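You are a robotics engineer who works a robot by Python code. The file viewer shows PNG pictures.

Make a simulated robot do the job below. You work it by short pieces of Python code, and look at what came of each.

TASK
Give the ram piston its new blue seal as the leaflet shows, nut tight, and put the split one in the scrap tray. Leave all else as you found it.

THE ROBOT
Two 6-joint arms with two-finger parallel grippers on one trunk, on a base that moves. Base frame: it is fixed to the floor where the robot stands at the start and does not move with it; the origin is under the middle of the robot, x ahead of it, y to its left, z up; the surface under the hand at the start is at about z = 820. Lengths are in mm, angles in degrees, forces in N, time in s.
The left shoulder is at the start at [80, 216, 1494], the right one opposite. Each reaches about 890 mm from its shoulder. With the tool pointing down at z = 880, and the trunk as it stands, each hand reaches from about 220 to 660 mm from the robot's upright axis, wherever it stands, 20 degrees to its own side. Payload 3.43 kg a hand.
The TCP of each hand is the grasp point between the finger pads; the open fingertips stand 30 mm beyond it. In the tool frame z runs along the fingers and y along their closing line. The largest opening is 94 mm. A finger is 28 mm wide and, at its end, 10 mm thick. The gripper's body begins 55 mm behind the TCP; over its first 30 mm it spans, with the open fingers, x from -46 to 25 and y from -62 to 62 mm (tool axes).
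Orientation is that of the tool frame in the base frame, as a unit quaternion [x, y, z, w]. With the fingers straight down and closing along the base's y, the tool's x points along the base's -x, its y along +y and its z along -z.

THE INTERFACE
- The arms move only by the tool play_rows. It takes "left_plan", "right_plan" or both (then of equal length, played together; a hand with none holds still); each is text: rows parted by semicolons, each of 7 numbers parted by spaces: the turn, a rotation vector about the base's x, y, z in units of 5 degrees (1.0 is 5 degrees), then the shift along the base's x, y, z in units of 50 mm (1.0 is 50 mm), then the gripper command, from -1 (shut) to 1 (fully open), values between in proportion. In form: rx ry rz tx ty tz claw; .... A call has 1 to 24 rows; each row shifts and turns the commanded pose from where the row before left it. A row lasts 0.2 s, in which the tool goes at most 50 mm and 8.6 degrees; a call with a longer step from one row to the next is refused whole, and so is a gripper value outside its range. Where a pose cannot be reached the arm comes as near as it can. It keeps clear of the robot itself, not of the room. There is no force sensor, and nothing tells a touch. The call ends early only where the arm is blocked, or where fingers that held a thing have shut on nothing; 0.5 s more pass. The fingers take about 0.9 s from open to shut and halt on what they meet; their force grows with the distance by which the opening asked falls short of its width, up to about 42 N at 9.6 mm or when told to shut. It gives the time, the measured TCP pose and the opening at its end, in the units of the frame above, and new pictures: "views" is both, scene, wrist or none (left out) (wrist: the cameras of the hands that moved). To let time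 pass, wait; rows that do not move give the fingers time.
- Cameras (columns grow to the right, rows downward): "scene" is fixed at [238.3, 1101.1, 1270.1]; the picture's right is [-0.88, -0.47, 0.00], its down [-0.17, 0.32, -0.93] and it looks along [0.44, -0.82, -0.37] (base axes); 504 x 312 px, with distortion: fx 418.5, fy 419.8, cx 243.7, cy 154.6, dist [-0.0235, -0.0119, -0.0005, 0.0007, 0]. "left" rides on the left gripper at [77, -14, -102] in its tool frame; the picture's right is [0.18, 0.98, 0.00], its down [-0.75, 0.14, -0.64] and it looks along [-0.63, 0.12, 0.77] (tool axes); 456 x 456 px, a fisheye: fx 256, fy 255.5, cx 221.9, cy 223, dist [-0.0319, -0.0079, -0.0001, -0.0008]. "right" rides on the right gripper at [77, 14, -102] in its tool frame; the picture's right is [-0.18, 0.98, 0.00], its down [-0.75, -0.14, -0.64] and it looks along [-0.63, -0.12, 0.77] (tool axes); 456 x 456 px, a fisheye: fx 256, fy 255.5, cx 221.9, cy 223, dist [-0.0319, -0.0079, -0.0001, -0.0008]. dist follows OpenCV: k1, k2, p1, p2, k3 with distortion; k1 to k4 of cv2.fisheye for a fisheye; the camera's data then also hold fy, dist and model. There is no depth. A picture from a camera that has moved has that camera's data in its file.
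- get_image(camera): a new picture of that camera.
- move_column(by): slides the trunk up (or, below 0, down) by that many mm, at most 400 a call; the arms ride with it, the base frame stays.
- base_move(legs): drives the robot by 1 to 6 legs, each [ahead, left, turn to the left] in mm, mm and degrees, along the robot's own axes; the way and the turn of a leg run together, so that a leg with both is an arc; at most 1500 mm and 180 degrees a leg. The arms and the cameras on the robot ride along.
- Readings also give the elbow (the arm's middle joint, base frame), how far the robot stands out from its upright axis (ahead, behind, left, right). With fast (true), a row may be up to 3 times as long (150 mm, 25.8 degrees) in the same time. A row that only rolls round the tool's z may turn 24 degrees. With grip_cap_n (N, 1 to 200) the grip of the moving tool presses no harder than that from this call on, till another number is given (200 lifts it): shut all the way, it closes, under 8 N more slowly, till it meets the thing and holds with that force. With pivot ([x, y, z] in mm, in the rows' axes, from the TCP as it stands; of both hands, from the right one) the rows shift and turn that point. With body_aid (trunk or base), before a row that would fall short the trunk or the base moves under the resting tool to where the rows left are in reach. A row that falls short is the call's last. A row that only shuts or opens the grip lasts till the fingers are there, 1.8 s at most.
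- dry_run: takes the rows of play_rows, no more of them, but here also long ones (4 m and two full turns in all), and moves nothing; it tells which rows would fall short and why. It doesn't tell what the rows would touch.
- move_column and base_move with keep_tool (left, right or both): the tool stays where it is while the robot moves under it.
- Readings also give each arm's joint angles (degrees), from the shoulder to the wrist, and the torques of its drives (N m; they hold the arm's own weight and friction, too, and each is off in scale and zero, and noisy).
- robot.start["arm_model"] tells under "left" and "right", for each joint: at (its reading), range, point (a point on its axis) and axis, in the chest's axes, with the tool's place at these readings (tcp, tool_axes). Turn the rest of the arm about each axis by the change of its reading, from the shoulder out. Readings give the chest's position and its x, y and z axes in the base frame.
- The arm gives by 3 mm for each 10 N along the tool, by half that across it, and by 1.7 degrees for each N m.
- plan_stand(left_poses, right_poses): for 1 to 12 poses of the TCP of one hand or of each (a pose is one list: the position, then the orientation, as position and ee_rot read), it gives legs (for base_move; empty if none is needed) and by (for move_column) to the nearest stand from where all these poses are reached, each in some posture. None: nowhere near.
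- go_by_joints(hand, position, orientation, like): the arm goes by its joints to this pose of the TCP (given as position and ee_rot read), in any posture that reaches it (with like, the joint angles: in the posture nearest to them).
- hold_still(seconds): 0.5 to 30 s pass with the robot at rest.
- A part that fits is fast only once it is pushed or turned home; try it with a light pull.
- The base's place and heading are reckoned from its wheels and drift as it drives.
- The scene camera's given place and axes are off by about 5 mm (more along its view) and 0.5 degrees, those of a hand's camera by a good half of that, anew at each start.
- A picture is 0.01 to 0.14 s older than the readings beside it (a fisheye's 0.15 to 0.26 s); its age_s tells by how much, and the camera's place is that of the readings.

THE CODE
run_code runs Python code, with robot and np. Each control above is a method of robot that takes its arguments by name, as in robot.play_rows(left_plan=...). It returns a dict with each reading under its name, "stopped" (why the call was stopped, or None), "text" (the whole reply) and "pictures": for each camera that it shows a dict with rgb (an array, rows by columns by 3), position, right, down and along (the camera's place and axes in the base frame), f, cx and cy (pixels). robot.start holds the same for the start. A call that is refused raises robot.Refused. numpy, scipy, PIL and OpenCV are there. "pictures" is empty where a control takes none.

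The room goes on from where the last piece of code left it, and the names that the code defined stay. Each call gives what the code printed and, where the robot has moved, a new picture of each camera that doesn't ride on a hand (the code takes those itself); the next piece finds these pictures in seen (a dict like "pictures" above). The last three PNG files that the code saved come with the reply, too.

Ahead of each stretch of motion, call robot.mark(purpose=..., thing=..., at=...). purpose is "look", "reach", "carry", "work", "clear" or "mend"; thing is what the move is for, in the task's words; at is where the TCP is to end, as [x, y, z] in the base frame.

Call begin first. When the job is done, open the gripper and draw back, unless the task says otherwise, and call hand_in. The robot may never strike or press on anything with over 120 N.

Request:
begin()

```text
The code runs in /workdir/runs/start0.
clock: 0.0
left_position: [581.4, 264.4, 1032.7]
left_ee_rot: [0.0, 1.0, 0.0, 0.0]
left_finger_gap: 94.2
left_joint angles: [5.5, 25.3, 0.0, 81.4, 0.0, -106.7, -5.5]
left_joint torques: [0.54, 17.1, 0.46, 6.81, 0.09, -0.06, -0.07]
left_elbow: [268.0, 231.8, 1181.4]
right_position: [470.3, -143.6, 1032.3]
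right_ee_rot: [0.001, 1.0, 0.0, 0.0]
right_finger_gap: 94.1
right_joint angles: [-10.4, 8.9, 0.0, 105.3, 0.0, -114.2, 10.4]
right_joint torques: [0.34, 13.32, -0.27, 8.35, 0.12, 0.1, 0.03]
right_elbow: [169.9, -194.9, 1139.5]
trunk travel left (down, up): [-826.0, 14.0]
robot x, y, heading: [2.8, -0.5, 0.2]
stands out: [627.0, 332.0, 326.0, 304.0]
chest position: [0.6, 0.3, 1493.3]
chest axes: [[1.0, 0.0, -0.0002], [0.0, 1.0, 0.0], [0.0002, 0.0, 1.0]]
at 0 s; pictures: scene
```

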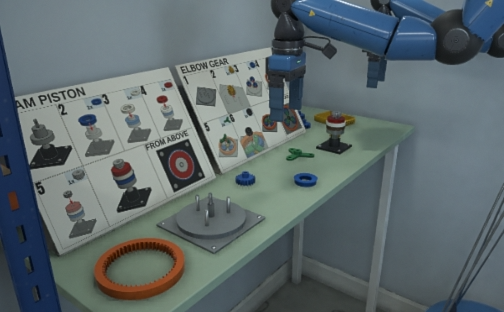

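```python
from PIL import Image
import cv2
print(robot.start.keys())
print(robot.start['arm_model'])
def save(p,name,s=2):
    im=Image.fromarray(p['rgb']); im=im.resize((im.width*s,im.height*s),Image.LANCZOS); im.save(name)
pics={}
for c in ['scene','left','right']:
    r=robot.get_image(camera=c)
    p=r['pictures'][c]; pics[c]=p
    print(c,{k:v for k,v in p.items() if k!='rgb'})
    save(p,c+'.png',3 if c=='scene' else 2)
```

```text
dict_keys(['stopped', 'text', 'clock', 'left_position', 'left_ee_rot', 'left_finger_gap', 'left_joint angles', 'left_joint torques', 'left_elbow', 'right_position', 'right_ee_rot', 'right_finger_gap', 'right_joint angles', 'right_joint torques', 'right_elbow', 'trunk travel left (down, up)', 'robot x, y, heading', 'stands out', 'chest position', 'chest axes', 'pictures', 'arm_model'])
{'left': {'at': [5.49, 25.31, 0.0, 81.42, 0.0, -106.73, -5.49], 'range': [[-107.0, 107.0], [-66.0, 124.0], [0.0, 0.0], [2.0, 147.0], [-164.0, 164.0], [-115.0, 115.0], [-172.0, 172.0]], 'point': [[79.6, 215.6, 102.1], [79.6, 215.6, 0.2], [125.9, 220.0, -98.0], [267.2, 233.6, -311.6], [374.7, 243.9, -317.7], [580.5, 263.7, -255.5], [580.6, 263.7, -325.5]], 'axis': [[-0.0002, 0.0, 1.0], [0.0956, -0.9954, 0.0], [0.0, 0.0, 0.0], [0.0956, -0.9954, 0.0], [-0.9532, -0.0916, -0.2881], [0.0956, -0.9954, 0.0], [-0.0002, -0.0001, 1.0]], 'slides': [False, False, False, False, False, False, False], 'tcp': [580.6, 263.7, -460.5], 'tool_axes': [[-1.0, 0.0, -0.0002], [0.0, 1.0, 0.0001], [0.0002, 0.0001, -1.0]]}, 'right': {'at': [-10.37, 8.91, 0.0, 105.31, 0.0, -114.17, 10.45], 'range': [[-107.0, 107.0], [-66.0, 124.0], [0.0, 0.0], [2.0, 147.0], [-164.0, 164.0], [-115.0, 115.0], [-172.0, 172.0]], 'point': [[79.6, -215.7, 102.1], [79.6, -215.7, 0.2], [96.2, -212.6, -107.2],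 [170.9, -199.0, -352.1], [277.0, -179.6, -344.1], [470.7, -144.1, -255.5], [470.8, -144.1, -325.5]], 'axis': [[0.0002, 0.0, -1.0], [0.18, -0.9837, 0.0], [0.0, 0.0, 0.0], [0.18, -0.9837, 0.0], [0.897, 0.1641, 0.4104], [0.18, -0.9837, 0.0], [0.001, 0.0002, -1.0]], 'slides': [False, False, False, False, False, False, False], 'tcp': [470.9, -144.1, -460.5], 'tool_axes': [[-1.0, 0.0013, -0.001], [0.0013, 1.0, 0.0002], [0.001, 0.0002, -1.0]]}}
scene {'position': array([ 238.3, 1101.1, 1270.1]), 'right': array([-0.8833, -0.4688,  0.    ]), 'down': array([-0.1724,  0.3249, -0.9299]), 'along': array([ 0.436 , -0.8214, -0.3678]), 'f': 418.5, 'cx': 243.7, 'cy': 154.6, 'fy': 419.8, 'dist': array([-0.0235, -0.0119, -0.0005,  0.0007,  0.    ]), 'model': 'radial', 'age_s': 0.022}
left {'position': array([ 504.5,  248.9, 1134.4]), 'right': array([-1.858e-01,  9.826e-01, -2.000e-04]), 'down': array([0.7533, 0.1427, 0.6421]), 'along': array([ 0.6309,  0.1191, -0.7667]), 'f': 256.0, 'cx': 221.9, 'cy': 223.0, 'fy': 255.5, 'dist': array([-0.0319, -0.0079, -0.0001, -0.0008]), 'model': 'fisheye', 'age_s': 0.248}
right {'position': array([ 394.1, -129.3, 1134.2]), 'right': array([ 1.851e-01,  9.828e-01, -3.000e-04]), 'down': array([ 0.7527, -0.1416,  0.643 ]), 'along': array([ 0.6319, -0.1192, -0.7659]), 'f': 256.0, 'cx': 221.9, 'cy': 223.0, 'fy': 255.5, 'dist': array([-0.0319, -0.0079, -0.0001, -0.0008]), 'model': 'fisheye', 'age_s': 0.202}
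at 0 s; pictures: scene.png, left.png, right.png
```

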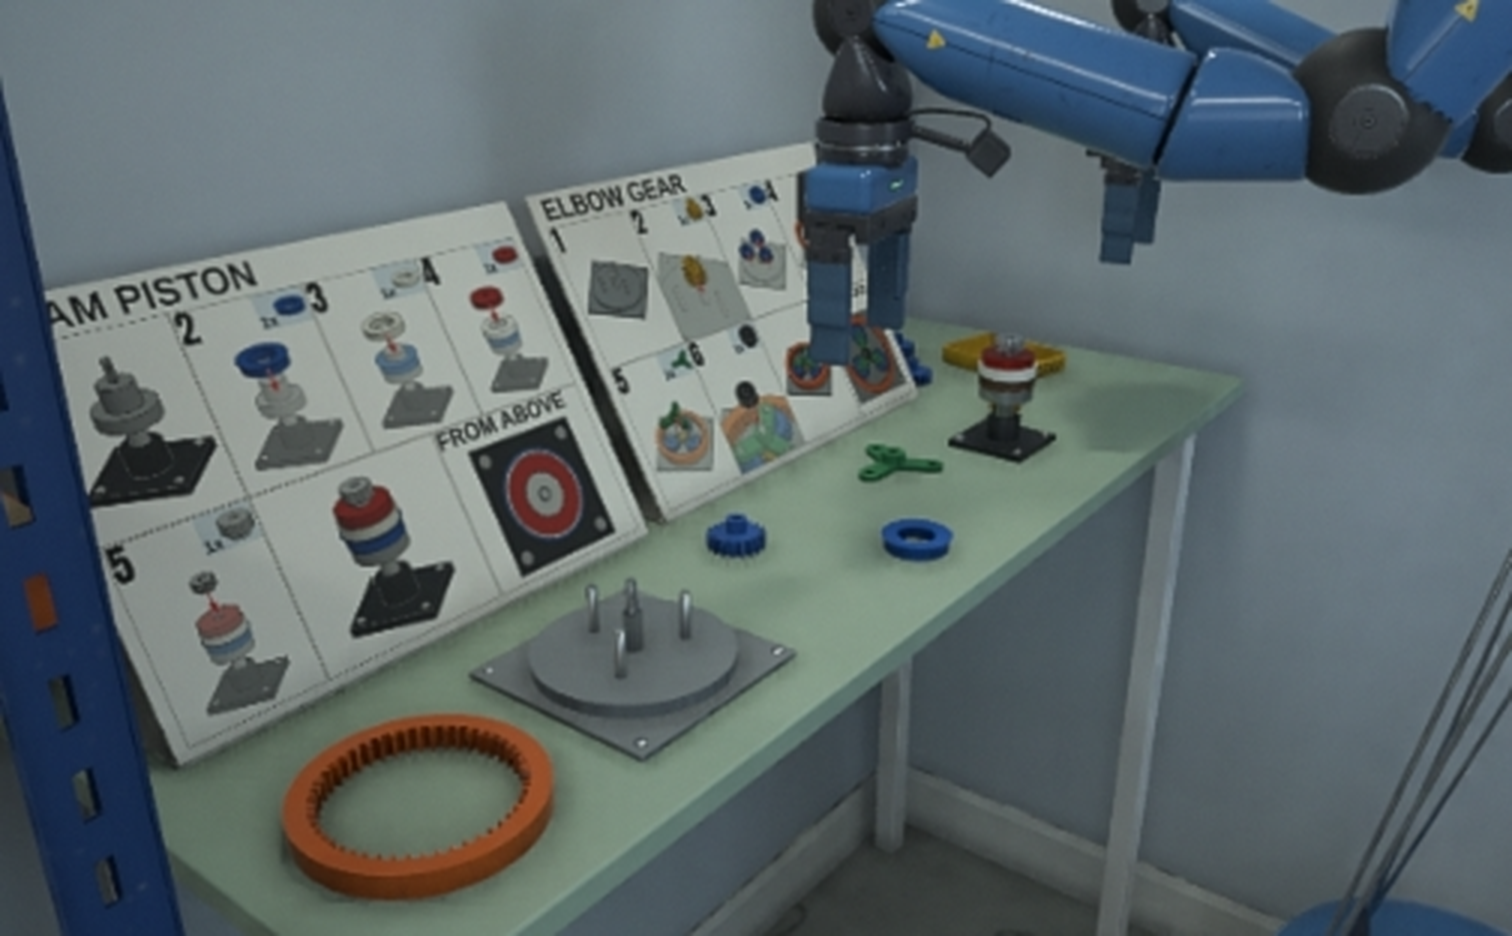

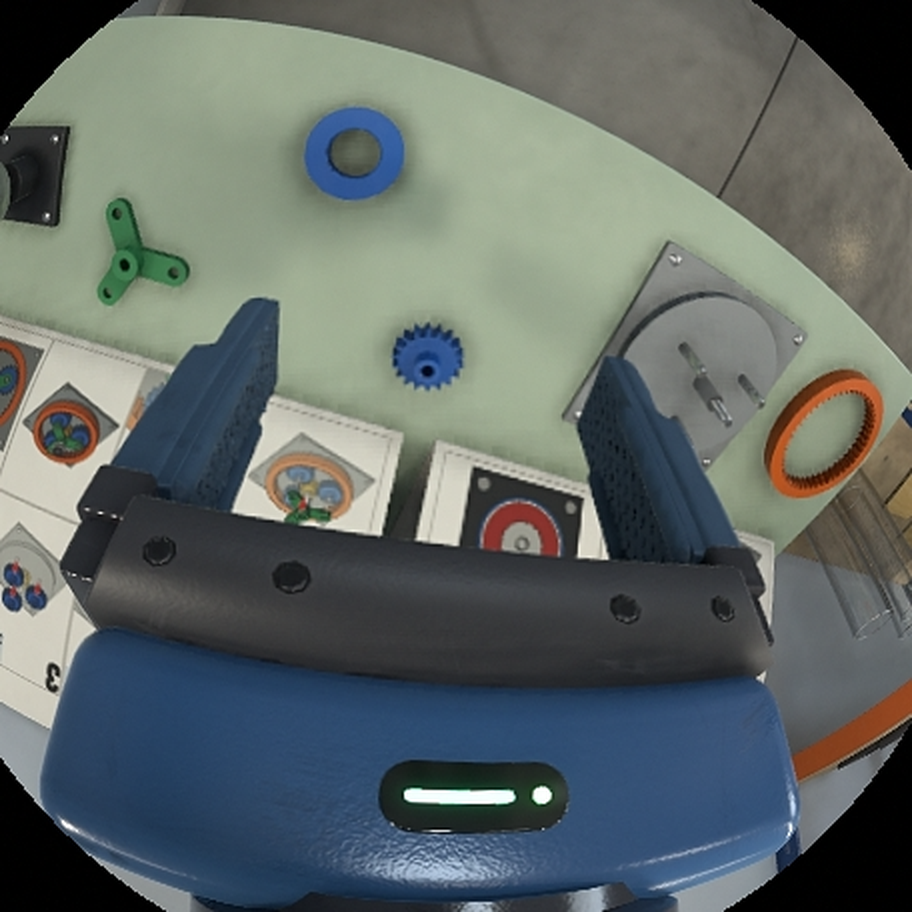

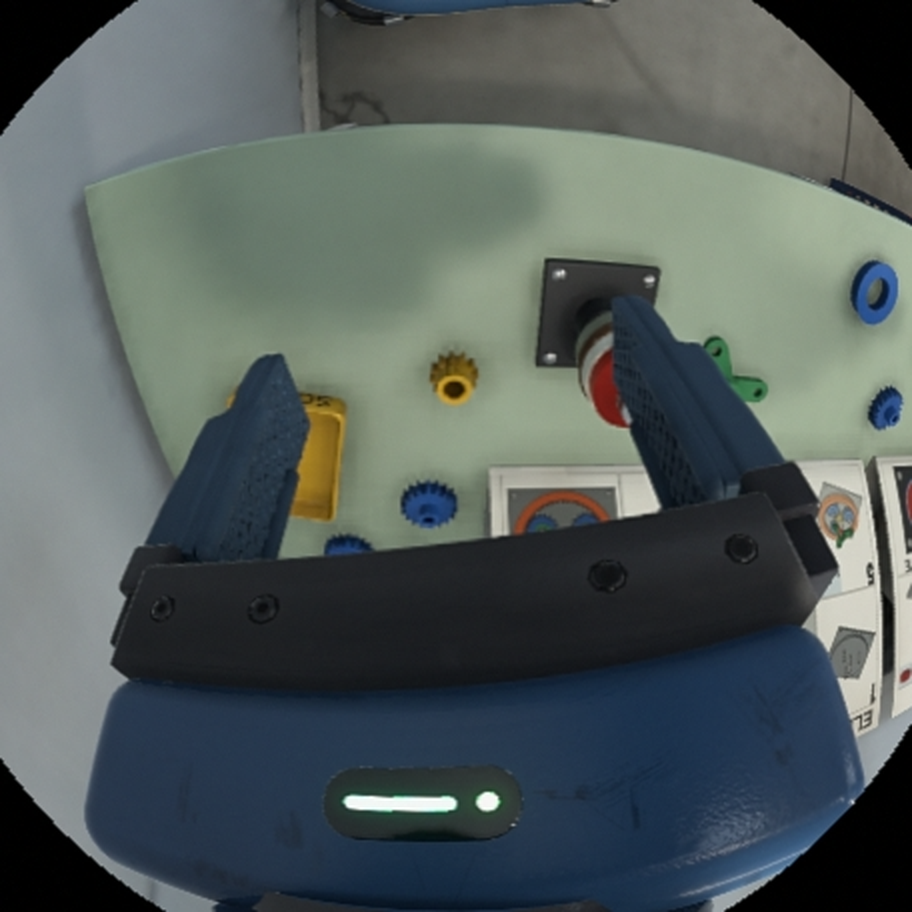

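```python
def crop(p,box,s,name):
    rgb=p['rgb'] if isinstance(p,dict) else p
    im=Image.fromarray(rgb).crop(box); im=im.resize((im.width*s,im.height*s),Image.BICUBIC); im.save(name)
ims=[robot.get_image(camera='scene')['pictures']['scene']['rgb'].astype(float) for i in range(6)]
print(np.std(ims,axis=0).mean())
avg=np.clip(np.mean(ims,axis=0)*1.3,0,255).astype(np.uint8)
crop(avg,(10,60,220,260),6,'a.png')
crop(avg,(280,100,370,195),12,'b.png')
crop(pics['left'],(140,40,215,115),12,'c.png')
```

```text
0.6635109615384065
at 0 s; pictures: a.png, b.png, c.png
```

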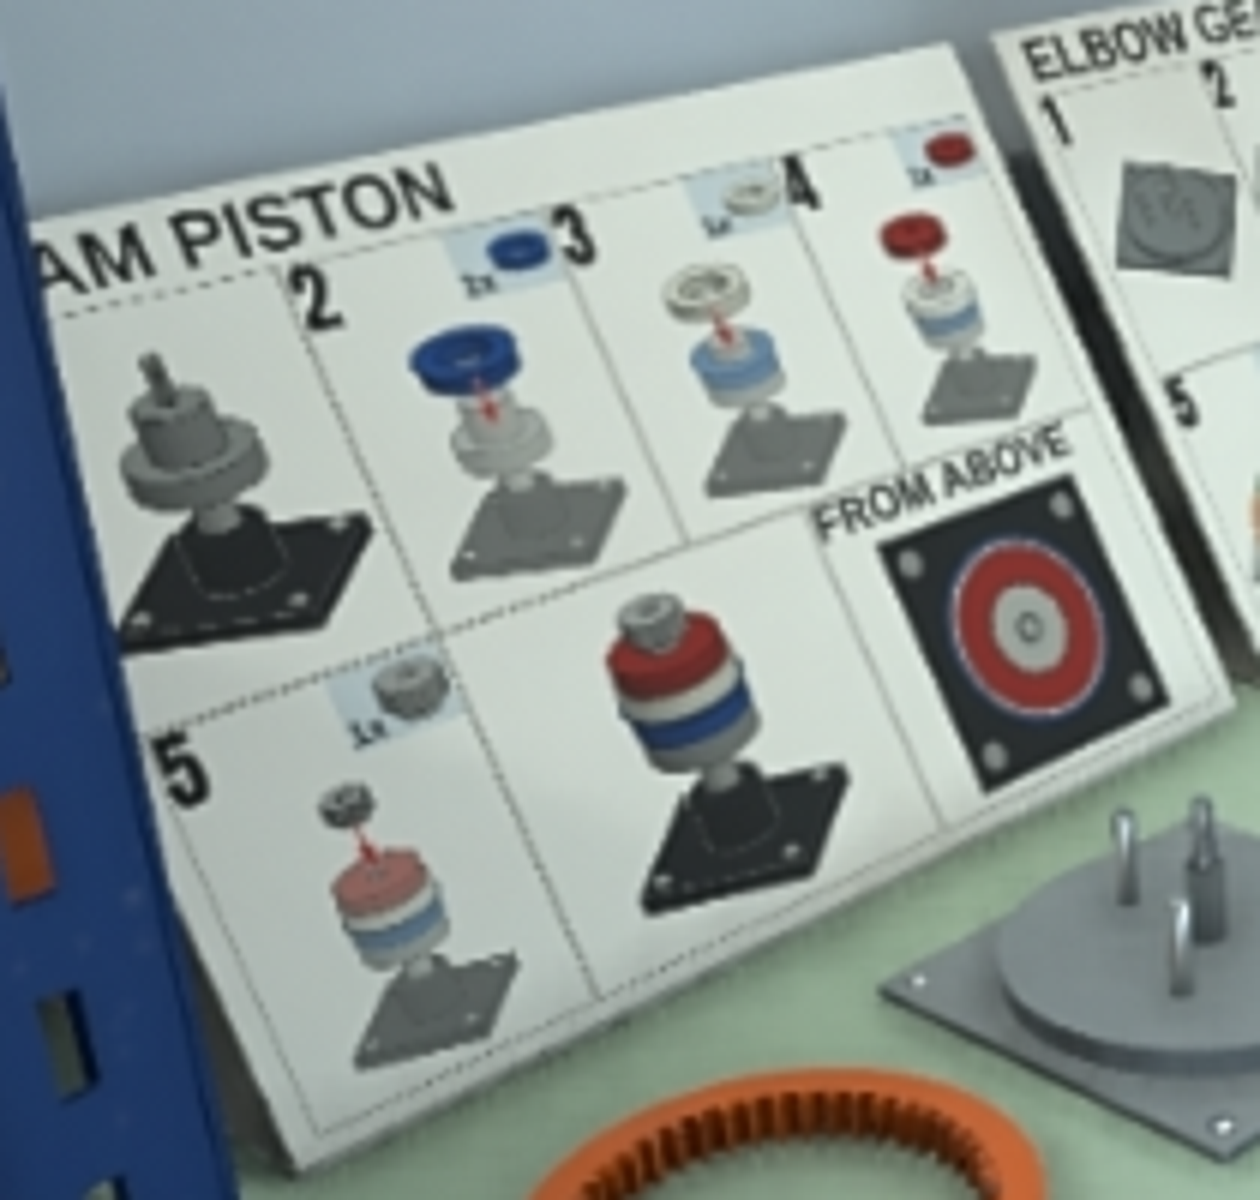

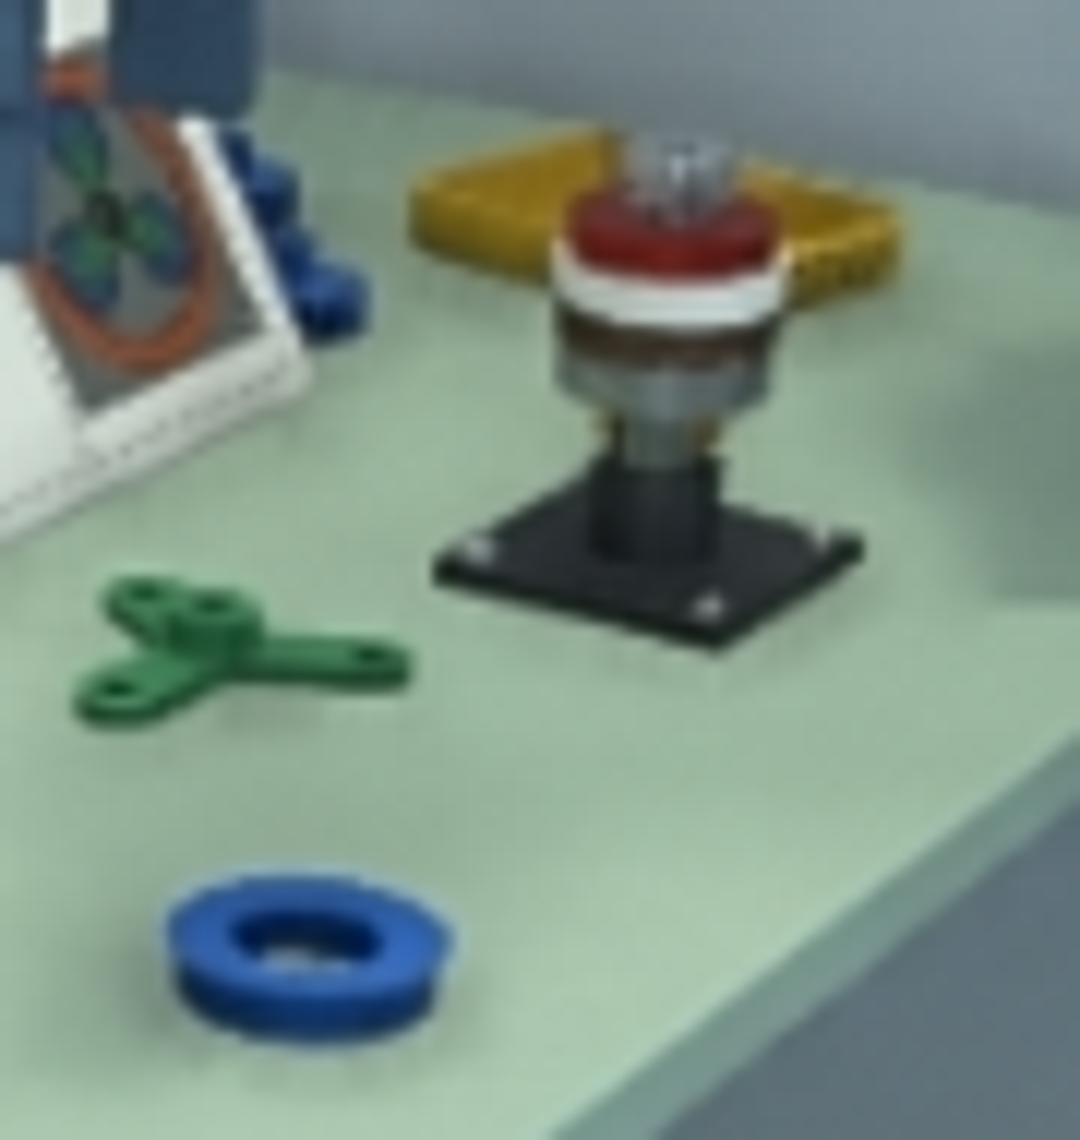

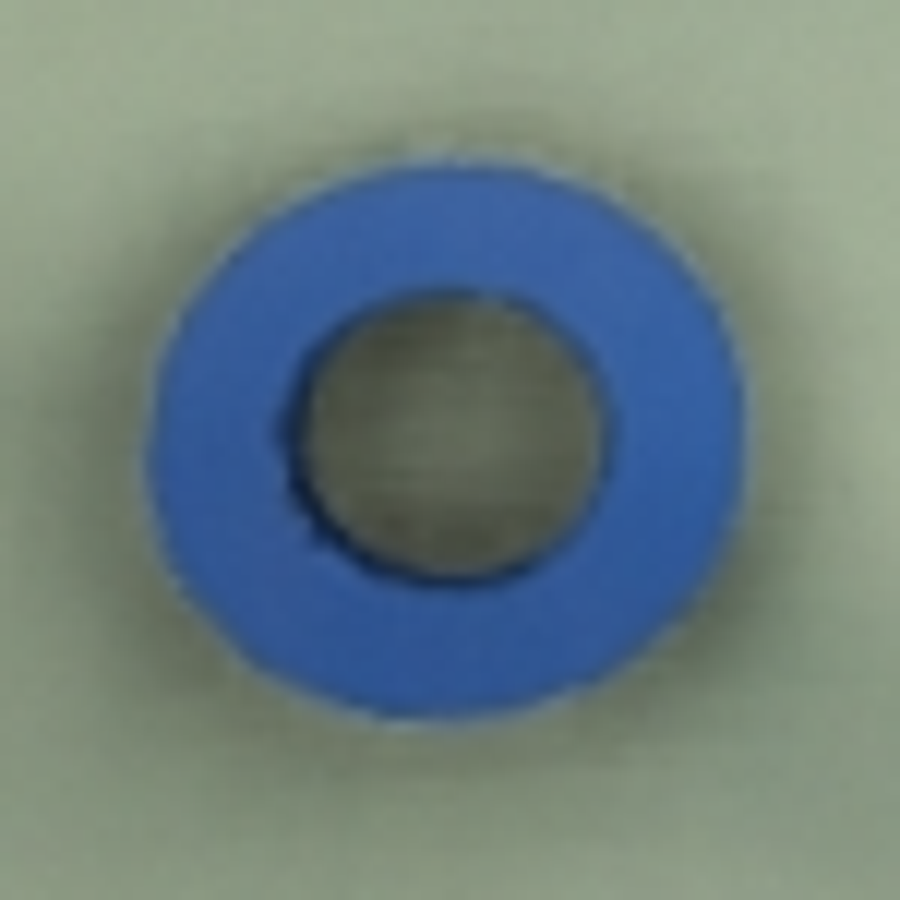

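```python
from scipy.spatial.transform import Rotation as Rot
from scipy.optimize import least_squares
def camR(p):
    M=np.array([p['right'],p['down'],p['along']],float)
    u,s,vt=np.linalg.svd(M); return u@vt
def Kof(p): return np.array([[p['f'],0,p['cx']],[0,p['fy'],p['cy']],[0,0,1.]])
def proj(p,X):
    X=np.atleast_2d(np.array(X,float)); c=(X-p['position'])@camR(p).T
    if p['model']=='fisheye':
        r=np.hypot(c[:,0],c[:,1]); th=np.arctan2(r,c[:,2]); k=p['dist']
        td=th*(1+k[0]*th**2+k[1]*th**4+k[2]*th**6+k[3]*th**8)
        s=td/np.maximum(r,1e-9)
        return np.c_[p['f']*c[:,0]*s+p['cx'],p['fy']*c[:,1]*s+p['cy']]
    else:
        uv,_=cv2.projectPoints(c,np.zeros(3),np.zeros(3),Kof(p),np.array(p['dist'],float)); return uv[:,0]
def ray(p,uv):
    uv=np.atleast_2d(np.array(uv,float))
    if p['model']=='fisheye':
        x=(uv[:,0]-p['cx'])/p['f']; y=(uv[:,1]-p['cy'])/p['fy']; td=np.hypot(x,y); th=td.copy(); k=p['dist']
        for i in range(20): th=td/(1+k[0]*th**2+k[1]*th**4+k[2]*th**6+k[3]*th**8)
        s=np.sin(th)/np.maximum(td,1e-9); d=np.c_[x*s,y*s,np.cos(th)]
    else:
        n=cv2.undistortPoints(uv[:,None],Kof(p),np.array(p['dist'],float))[:,0]; d=np.c_[n,np.ones(len(n))]; d/=np.linalg.norm(d,axis=1)[:,None]
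    return d@camR(p)
def onz(p,uv,z):
    d=ray(p,uv); t=(z-p['position'][2])/d[:,2]; return p['position']+d*t[:,None]
def tri(obs):
    A=np.zeros((3,3)); b=np.zeros(3)
    for p,uv in obs:
        d=ray(p,uv)[0]; M=np.eye(3)-np.outer(d,d); A+=M; b+=M@p['position']
    X=np.linalg.solve(A,b); return X,[np.round(proj(p,X)[0]-uv,2) for p,uv in obs]
np.set_printoptions(precision=2,suppress=True)
S,L,R=pics['scene'],pics['left'],pics['right']
def c2(u,v,x0,y0,s): return ((u+.5)/s-.5+x0,(v+.5)/s-.5+y0)
sb=lambda u,v:c2(u,v,280,100,12)
h2=lambda u,v:c2(u,v,0,0,2)
print('seal',tri([(S,sb(310,935)),(L,c2(447,440,140,40,12))]))
# bolts
print(tri([(S,sb(708,605)),(L,h2(55,139)),(R,h2(649,281))]))
print(tri([(S,sb(478,547)),(L,h2(46,216))]))
print(tri([(S,sb(822,535)),(L,h2(5,138)),(R,h2(559,274))]))
print(onz(R,[h2(649,281),h2(559,274),h2(550,358)],828))
print(onz(L,[h2(55,139),h2(5,138),h2(46,216)],828))
print(onz(S,[sb(708,605),sb(822,535),sb(478,547)],828))
print('seal edge',onz(L,[c2(146,450,140,40,12),c2(748,430,140,40,12),c2(450,160,140,40,12),c2(440,722,140,40,12),c2(283,440,140,40,12),c2(618,440,140,40,12)],832))
print('gear blue',tri([(S,c2(736,520,0,0,3)),(L,h2(428,371))]))
print('green',tri([(S,sb(212,603)),(L,h2(124,265))]))
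print('yellow gear',onz(R,h2(454,375),825),'blue',onz(R,[h2(430,502),h2(348,550)],825))
print('tray',onz(R,[h2(346,400),h2(334,520),h2(232,392)],840), onz(S,[sb(410,190),sb(600,130),sb(900,215)],840))
print('table edge',onz(R,[h2(86,188),h2(300,133),h2(500,125),h2(800,180),h2(170,470)],820))
print('leaflet',onz(R,[h2(490,467),h2(860,461)],820))
```

```text
seal (array([544.13, 204.99, 840.39]), [array([-0.6, -0.1]), array([-0.17, -1.2 ])])
(array([526.51, -19.2 , 837.8 ]), [array([-0.9 ,  0.57]), array([-1.3 , -1.34]), array([0.47, 0.43])])
(array([585.17, -23.83, 842.8 ]), [array([-0.65, -0.04]), array([-0.33, -1.12])])
(array([515.02, -79.63, 838.14]), [array([-0.89,  0.52]), array([-1.04, -1.19]), array([0.29, 0.37])])
[[530.18 -16.25 828.  ]
 [518.58 -78.27 828.  ]
 [580.94 -89.5  828.  ]]
[[529.85 -25.05 828.  ]
 [518.09 -87.8  828.  ]
 [591.17 -37.07 828.  ]]
[[ 532.02  -50.46  828.  ]
 [ 520.32 -113.17  828.  ]
 [ 595.31  -63.39  828.  ]]
seal edge [[550.43 174.38 832.  ]
 [541.92 232.71 832.  ]
 [517.65 200.1  832.  ]
 [576.35 207.47 832.  ]
 [548.31 188.04 832.  ]
 [544.72 220.58 832.  ]]
gear blue (array([676.21, 270.55, 850.77]), [array([-0.25, -0.17]), array([-0.01, -0.57])])
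green (array([623.76,  54.03, 847.67]), [array([-0.32, -0.09]), array([-0.11, -0.66])])
yellow gear [[ 585.17 -158.36  825.  ]] blue [[ 709.11 -201.4   825.  ]
 [ 762.56 -295.16  825.  ]]
tray [[ 581.63 -235.52  840.  ]
 [ 701.89 -285.9   840.  ]
 [ 556.48 -318.72  840.  ]] [[ 704.19 -323.27  840.  ]
 [ 673.27 -416.43  840.  ]
 [ 565.26 -367.2   840.  ]]
table edge [[ 368.86 -384.84  820.  ]
 [ 396.06 -217.66  820.  ]
 [ 417.84 -100.74  820.  ]
 [ 457.38  114.84  820.  ]
 [ 634.04 -437.16  820.  ]]
leaflet [[ 682.28 -144.96  820.  ]
 [ 760.62  276.93  820.  ]]
at 0 s; pictures: none, as the robot has not moved
```

```python
def circ(c,r,z,n=90):
    a=np.linspace(0,2*np.pi,n); return np.c_[c[0]+r*np.cos(a),c[1]+r*np.sin(a),np.full(n,z)]
def overlay(p,box,s,name,curves,rgb=None,gain=1.0):
    rgb=p['rgb'] if rgb is None else rgb
    rgb=np.clip(rgb.astype(float)*gain,0,255).astype(np.uint8)
    im=Image.fromarray(rgb).crop(box); im=np.array(im.resize((im.width*s,im.height*s),Image.BICUBIC))
    cols=[(255,255,0),(0,255,255),(255,0,255),(0,255,0),(255,128,0),(255,255,255)]
    for i,C in enumerate(curves):
        uv=(proj(p,C)-np.array(box[:2])+.5)*s-.5
        for q in uv: cv2.circle(im,(int(round(q[0])),int(round(q[1]))),1,cols[i%6],-1)
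    Image.fromarray(im).save(name)
c=(548.0,-52)
for uv in [(678,150),(678,185),(675,215)]:
    d=ray(S,sb(*uv))[0]; t=(c[1]-S['position'][1])/d[1]; print(S['position']+t*d)
mod=lambda c:[circ(c,13,944),circ(c,26,930),circ(c,28,918),circ(c,28,908),circ(c,27,896),circ(c,27,884),circ(c,16,836)]
overlay(S,(310,105,360,160),20,'a.png',mod(c),avg)
overlay(R,(260,120,340,220),10,'b.png',mod((550,-52)))
```

```text
[549.36 -52.   940.9 ]
[548.65 -52.   932.32]
[548.78 -52.   924.82]
at 0 s; pictures: a.png, b.png
```

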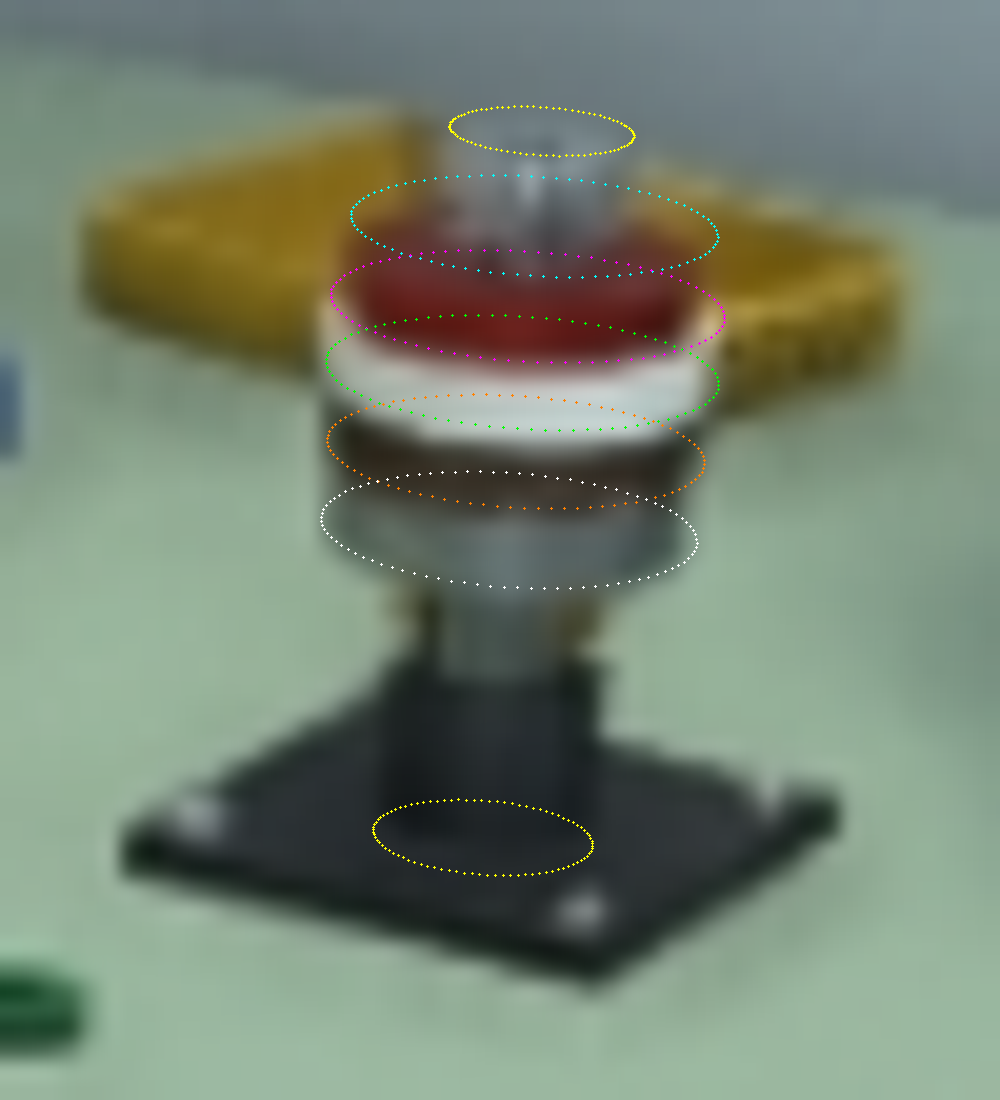

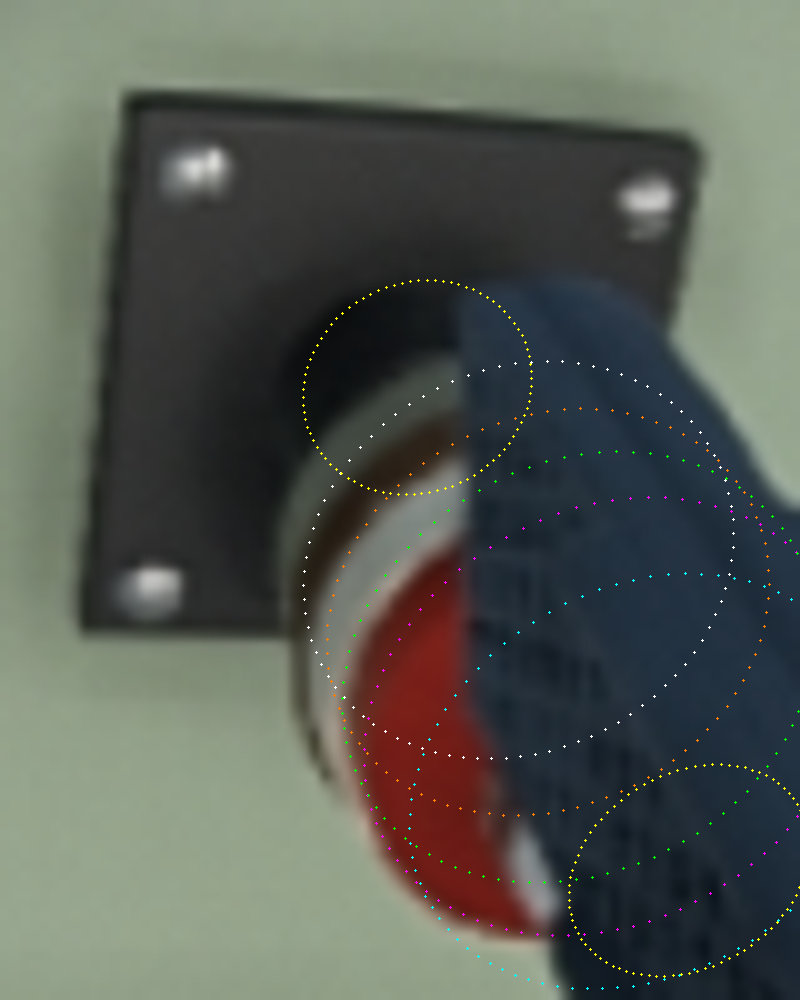

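```python
R0=Rot.from_quat([0,1,0,0])
last=robot.start
def pose(h,r=None):
    r=r or last
    return np.array(r[h+'_position'],float),Rot.from_quat(r[h+'_ee_rot'])
def yawof(h,r=None):
    return (pose(h,r)[1]*R0.inv()).as_euler('ZYX',degrees=True)
cmd={'left':dict(p=pose('left')[0],yaw=0.,g=94.),'right':dict(p=pose('right')[0],yaw=0.,g=94.)}
gv=lambda w: float(np.clip(w/47.-1,-1,1))
def rows_path(h,wps,vmax=40,wmax=8.3,ease=True):
    # wps: list of (x,y,z,yaw,gap[,vmax]); None keeps
    c=cmd[h]; cur=np.r_[c['p'],c['yaw'],c['g']]; rows=[]
    for w in wps:
        t=np.array([cur[i] if w[i] is None else w[i] for i in range(5)],float)
        v=w[5] if len(w)>5 else vmax
        d=t-cur; dist=np.linalg.norm(d[:3])
        wm=wmax if dist>1e-6 else 20
        if len(w)>6: wm=w[6]
        n=max(1,int(np.ceil(max(dist/v,abs(d[3])/wm)-1e-9)))
        for i in range(n): rows.append([0,0,d[3]/n/5,*(d[:3]/n/50),gv(t[4])])
        cur=t
    return rows,cur
fmt=lambda rows:'; '.join(' '.join('%.5f'%v for v in r) for r in rows)
def rep(h):
    p,_=pose(h); print(h,'t',last['clock'],'stop',last['stopped'],'pos',p,'cmd',cmd[h]['p'],'ypr',yawof(h),'cyaw %.1f'%cmd[h]['yaw'],'gap',last[h+'_finger_gap'],'\n  j',last[h+'_joint angles'],'tq',last[h+'_joint torques'])
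def go(h,wps,quiet=False,**kw):
    global last
    rows,cur=rows_path(h,wps)
    for i in range(0,len(rows),24):
        last=robot.play_rows(**{h+'_plan':fmt(rows[i:i+24])},**kw)
        if last['stopped']: print(last['text']); break
    cmd[h]=dict(p=cur[:3].copy(),yaw=cur[3],g=cur[4])
    if not quiet: rep(h)
    return last
def dry(h,wps):
    rows,cur=rows_path(h,[tuple(w[:5])+(400,45) for w in wps]); r=robot.dry_run(**{h+'_plan':fmt(rows)}); print(r['text'])
shots={}
def shot(cam,name,n=4):
    rs=[robot.get_image(camera=cam) for i in range(n+1)]
    p=dict(rs[-1]['pictures'][cam]); p['rgb']=np.mean([r['pictures'][cam]['rgb'] for r in rs[1:]],axis=0).round().astype(np.uint8)
    if cam!='scene': p['tcp'],p['rot']=pose(cam); p['gap']=last[cam+'_finger_gap']
    shots[name]=p; return p
for h,p in (('left',L),('right',R)): p['tcp'],p['rot']=pose(h)
shots['R0']=R; shots['L0']=L; shots['S0']=dict(S,rgb=np.mean(ims,axis=0).round().astype(np.uint8))
dry('right',[(549,-54,1015,-45,94),(549,-54,985,-145,94),(549,-54,958,-145,94),(549,-54,958,185,94),(549,-54,1000,185,94)])
```

```text
every row is in reach
at 0 s; pictures: scene
```

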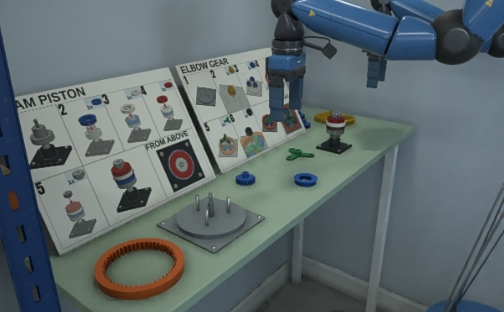

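```python
robot.mark(purpose='reach',thing='nut of the ram piston',at=[549,-54,958])
go('right',[(549,-54,1005,-55,94)])
p=shot('right','R1'); save(p,'a.png',2); s=shot('scene','S1')
```

```text
right t 2.0 stop None pos [ 546.8  -55.1 1008.6] cmd [ 549.  -54. 1005.] ypr [-55.03  -0.25   0.26] cyaw -55.0 gap 94.1 
  j [-19.1, 23.2, 0.0, 80.3, -0.2, -103.2, 74.2] tq [0.17, 18.76, -0.43, 8.99, 0.22, 0.24, 0.01]
at 2 s; pictures: scene, a.png
```

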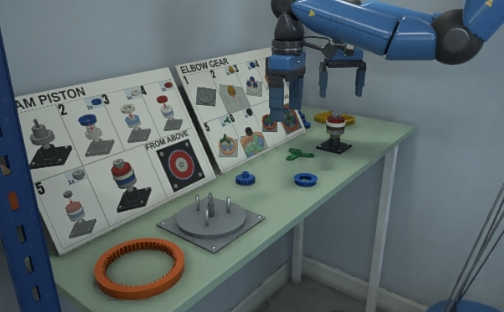

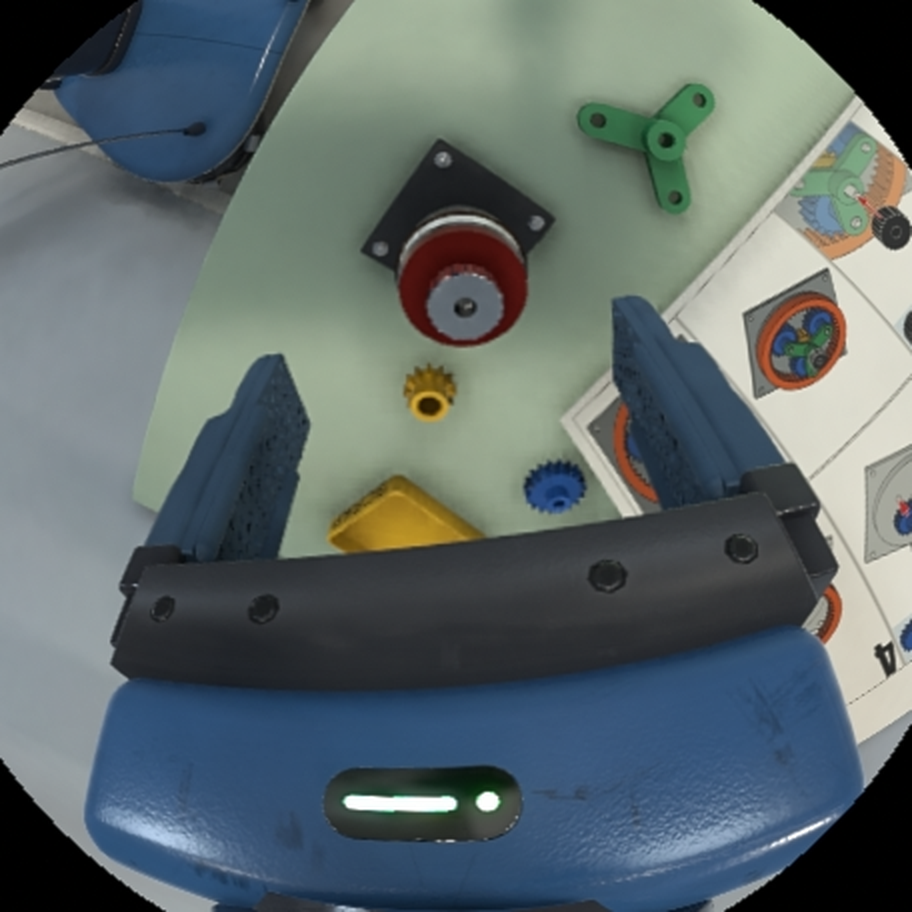

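```python
print(last['text'])
r=robot.get_image(camera='right'); print(r['text']); print(r.keys())
print(p['position'], p['rot'].inv().apply(p['position']-p['tcp']), R['rot'].inv().apply(R['position']-R['tcp']))
crop(p,(170,60,290,180),9,'a.png')
```

```text
clock: 2.0
left_position: [581.4, 264.3, 1032.8]
left_ee_rot: [0.0, 1.0, 0.0, 0.0]
left_finger_gap: 94.2
left_joint angles: [5.5, 25.3, 0.0, 81.4, 0.0, -106.7, -5.5]
left_joint torques: [0.81, 16.23, -0.08, 6.71, -0.01, -0.21, 0.01]
left_elbow: [268.0, 231.8, 1181.4]
right_position: [546.8, -55.1, 1008.6]
right_ee_rot: [0.462, 0.887, 0.001, 0.003]
right_finger_gap: 94.1
right_joint angles: [-19.1, 23.2, 0.0, 80.3, -0.2, -103.2, 74.2]
right_joint torques: [0.17, 18.76, -0.43, 8.99, 0.22, 0.24, 0.01]
right_elbow: [246.4, -155.3, 1178.1]
right joints allow a turn about the tool's z of: [90.0, -240.0]
trunk travel left (down, up): [-826.0, 14.0]
robot x, y, heading: [2.8, -0.5, 0.2]
stands out: [627.0, 332.0, 326.0, 305.0]
chest position: [0.5, 0.2, 1493.3]
chest axes: [[1.0, 0.0, -0.0002], [0.0, 1.0, 0.0001], [0.0002, -0.0001, 1.0]]
taken
dict_keys(['stopped', 'text', 'taken', 'pictures'])
[ 516.1   18.  1108.2] [ 77.06  17.2  -99.86] [  76.23   14.15 -101.9 ]
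at 2 s; pictures: a.png
```

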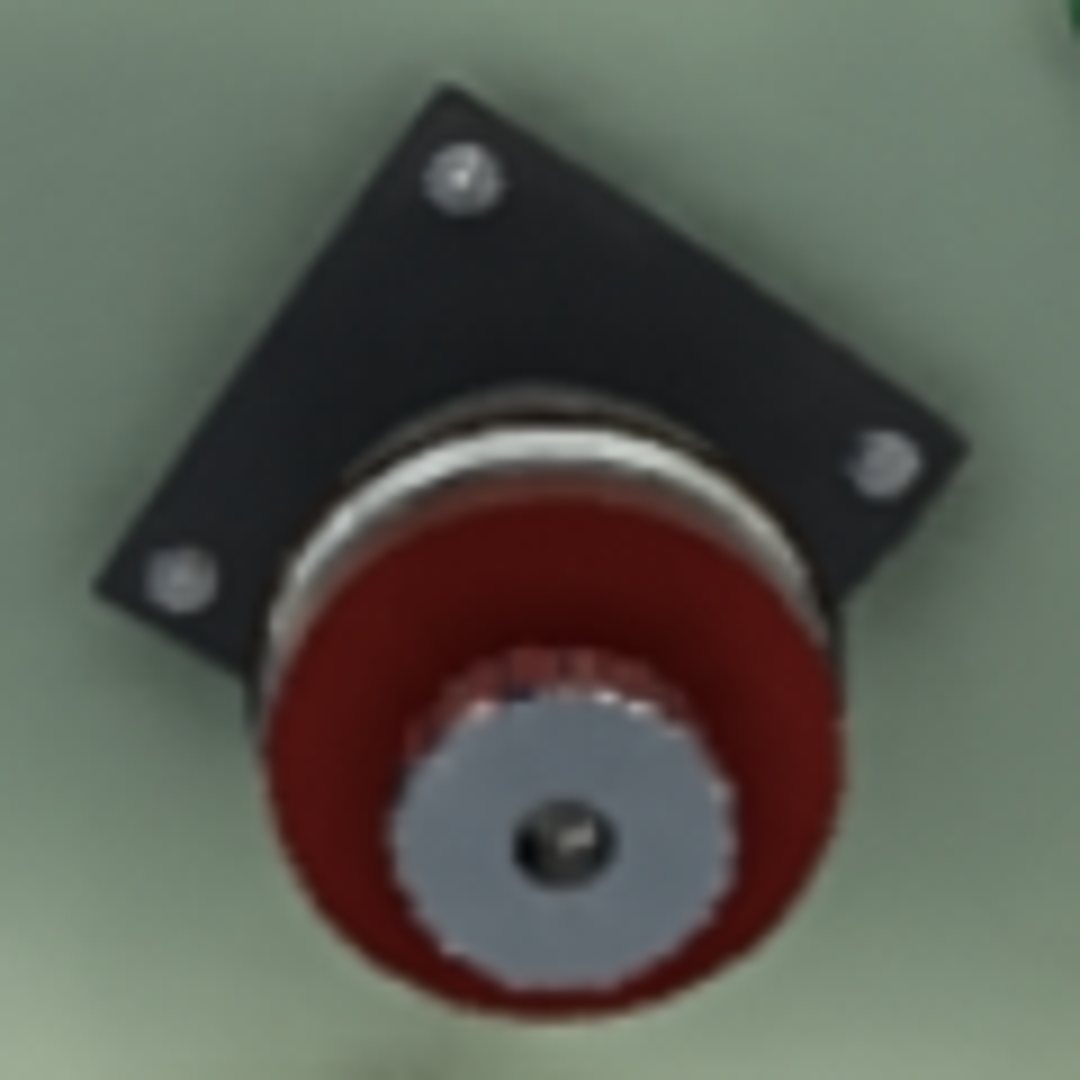

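```python
CT={}
for h,q in (('left',L),('right',R)):
    CT[h]=(q['rot'].inv().apply(q['position']-q['tcp']), camR(q)@q['rot'].as_matrix())
    print(CT[h][0]); print(np.round(CT[h][1],4).tolist())
def tcp_of(p,h):
    Rt=camR(p).T@CT[h][1]
    off=np.array([76.8,14.4 if h=='right' else -14.4,-101.8])
    return p['position']-Rt@off,(Rot.from_matrix(Rt)*R0.inv()).as_euler('ZYX',degrees=True)
print(tcp_of(p,'right'))
f1=lambda u,v:c2(u,v,170,60,9)
R1=p
fr=lambda u,v:c2(u,v,260,120,10)
print(tri([(R1,f1(463,178)),(R,fr(645,200))]))
print(tri([(R1,f1(182,578)),(R,fr(195,172))]))
print(tri([(R1,f1(463,178)),(L,h2(55,139))]))
print(tri([(R1,f1(884,462)),(L,h2(46,216))]))
print(tri([(R1,f1(565,843)),(S,sb(678,150))]))
for z in (830,834,838): 
    b=onz(R1,[f1(463,178),f1(182,578),f1(884,462)],z); print(z,(b[1]+b[2])/2,np.linalg.norm(b[0]-b[1]),np.linalg.norm(b[0]-b[2]))
for z in (930,935,940): 
    b=onz(R1,[f1(565,843),f1(390,843),f1(738,843),f1(513,845),f1(617,845)],z); print(z,b[0],np.linalg.norm(b[1]-b[2]),np.linalg.norm(b[3]-b[4]))
```

```text
[  76.9  -15.5 -101.7]
[[0.1858, 0.9826, 0.0003], [-0.7533, 0.1426, -0.642], [-0.6309, 0.1191, 0.7667]]
[  76.23   14.15 -101.9 ]
[[-0.1831, 0.9831, 0.0003], [-0.753, -0.1401, -0.643], [-0.6321, -0.1179, 0.7659]]
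(array([ 548.58,  -53.45, 1006.67]), array([-55.25,  -0.24,   0.2 ]))
(array([531.09, -15.99, 825.16]), [array([-0.38, -0.67]), array([-0.33,  0.51])])
(array([520.15, -78.49, 825.49]), [array([-0.28, -0.49]), array([-0.24,  0.44])])
(array([529.95, -14.83, 839.44]), [array([-0.95, -0.36]), array([-0.02,  0.68])])
(array([588.75, -25.08, 841.17]), [array([-1.04, -0.56]), array([-0.08,  0.83])])
(array([551.45, -48.3 , 942.17]), [array([-4.16, -0.99]), array([-1.05, -0.21])])
830 [556.88 -52.16 830.  ] 62.40741714622769 62.61346590143911
834 [556.29 -51.15 834.  ] 61.510114239739856 61.713200396026565
838 [555.71 -50.14 838.  ] 60.612811333252026 60.812934890614116
930 [557.27 -52.62 930.  ] 29.396085015618585 8.775238196350415
935 [556.12 -50.64 935.  ] 28.571279038749406 8.529019391739018
940 [554.96 -48.66 940.  ] 27.746473061880238 8.28280058712762
at 2 s; pictures: none, as the robot has not moved
```

```python
robot.mark(purpose='reach',thing='nut of the ram piston',at=[555,-53,952])
go('right',[(555,-53,982,-140,70)])
p=shot('right','R2'); save(p,'a.png',2); s=shot('scene','S2'); print(tcp_of(p,'right'))
crop(s,(295,70,375,160),11,'b.png')
```

```text
right t 4.6 stop None pos [555.8 -54.3 983.7] cmd [555. -53. 982.] ypr [-140.12   -0.11   -0.04] cyaw -140.0 gap 69.8 
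  j [-18.9, 24.3, 0.0, 74.0, -0.1, -98.4, 159.1] tq [0.39, 19.09, -0.07, 9.23, 0.1, 0.04, -0.01]
(array([555.08, -52.27, 982.33]), array([-140.13,   -0.04,    0.1 ]))
at 5 s; pictures: scene, a.png, b.png
```

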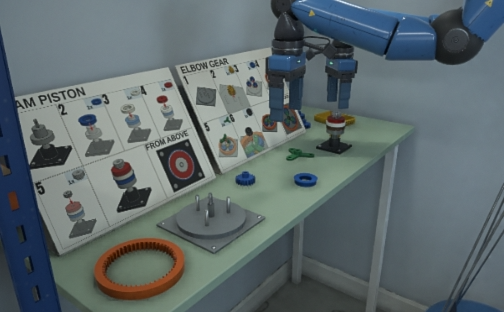

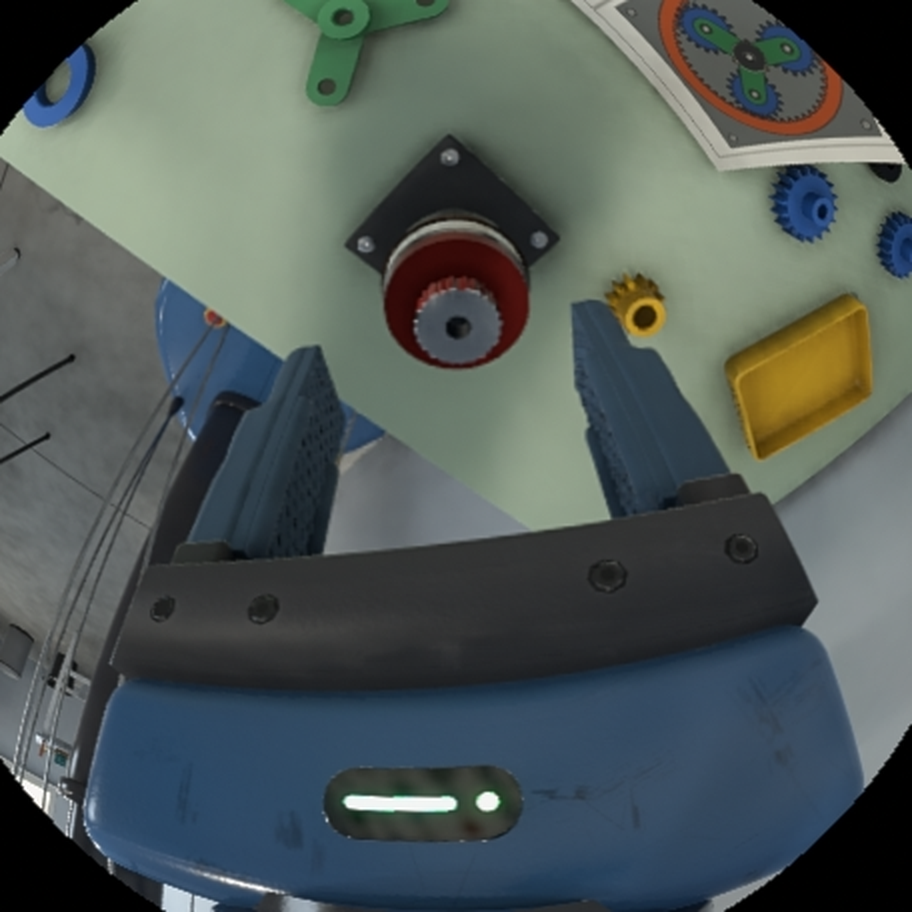

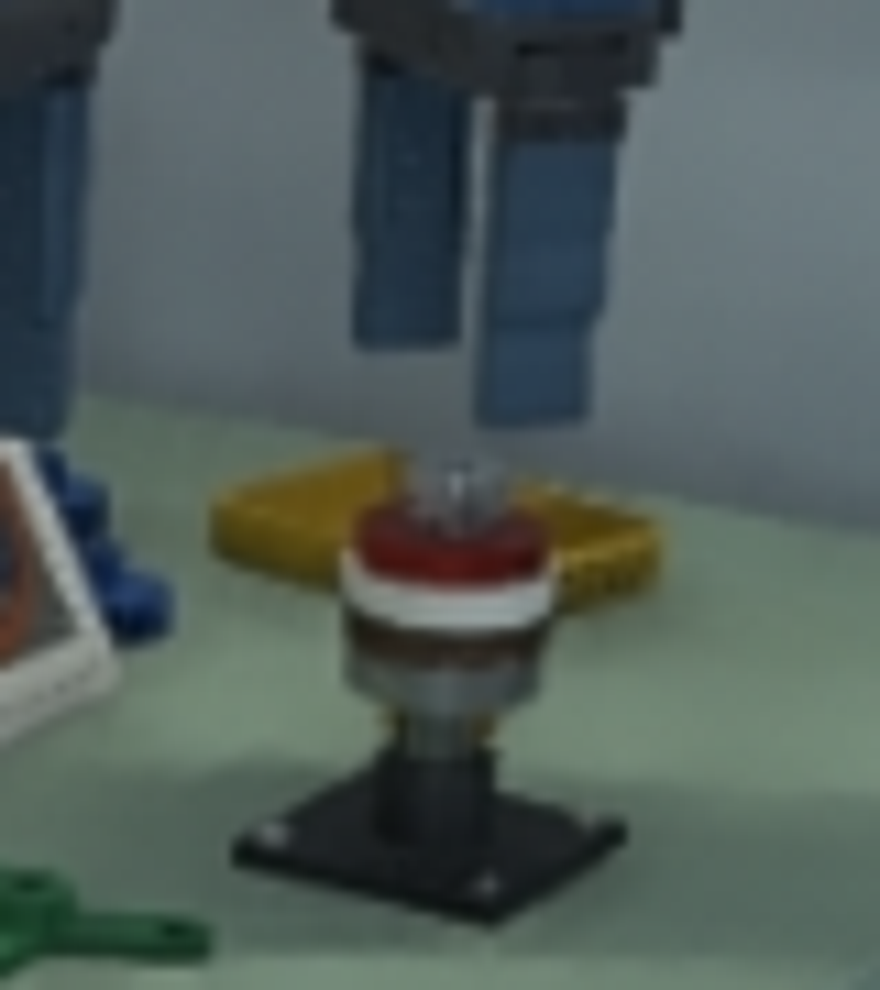

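```python
R2=p
crop(R2,(165,60,295,190),8,'a.png')
crop(R2,(130,0,240,60),9,'b.png')
crop(R1,(280,35,370,115),10,'c.png')
```

```text
at 5 s; pictures: a.png, b.png, c.png
```

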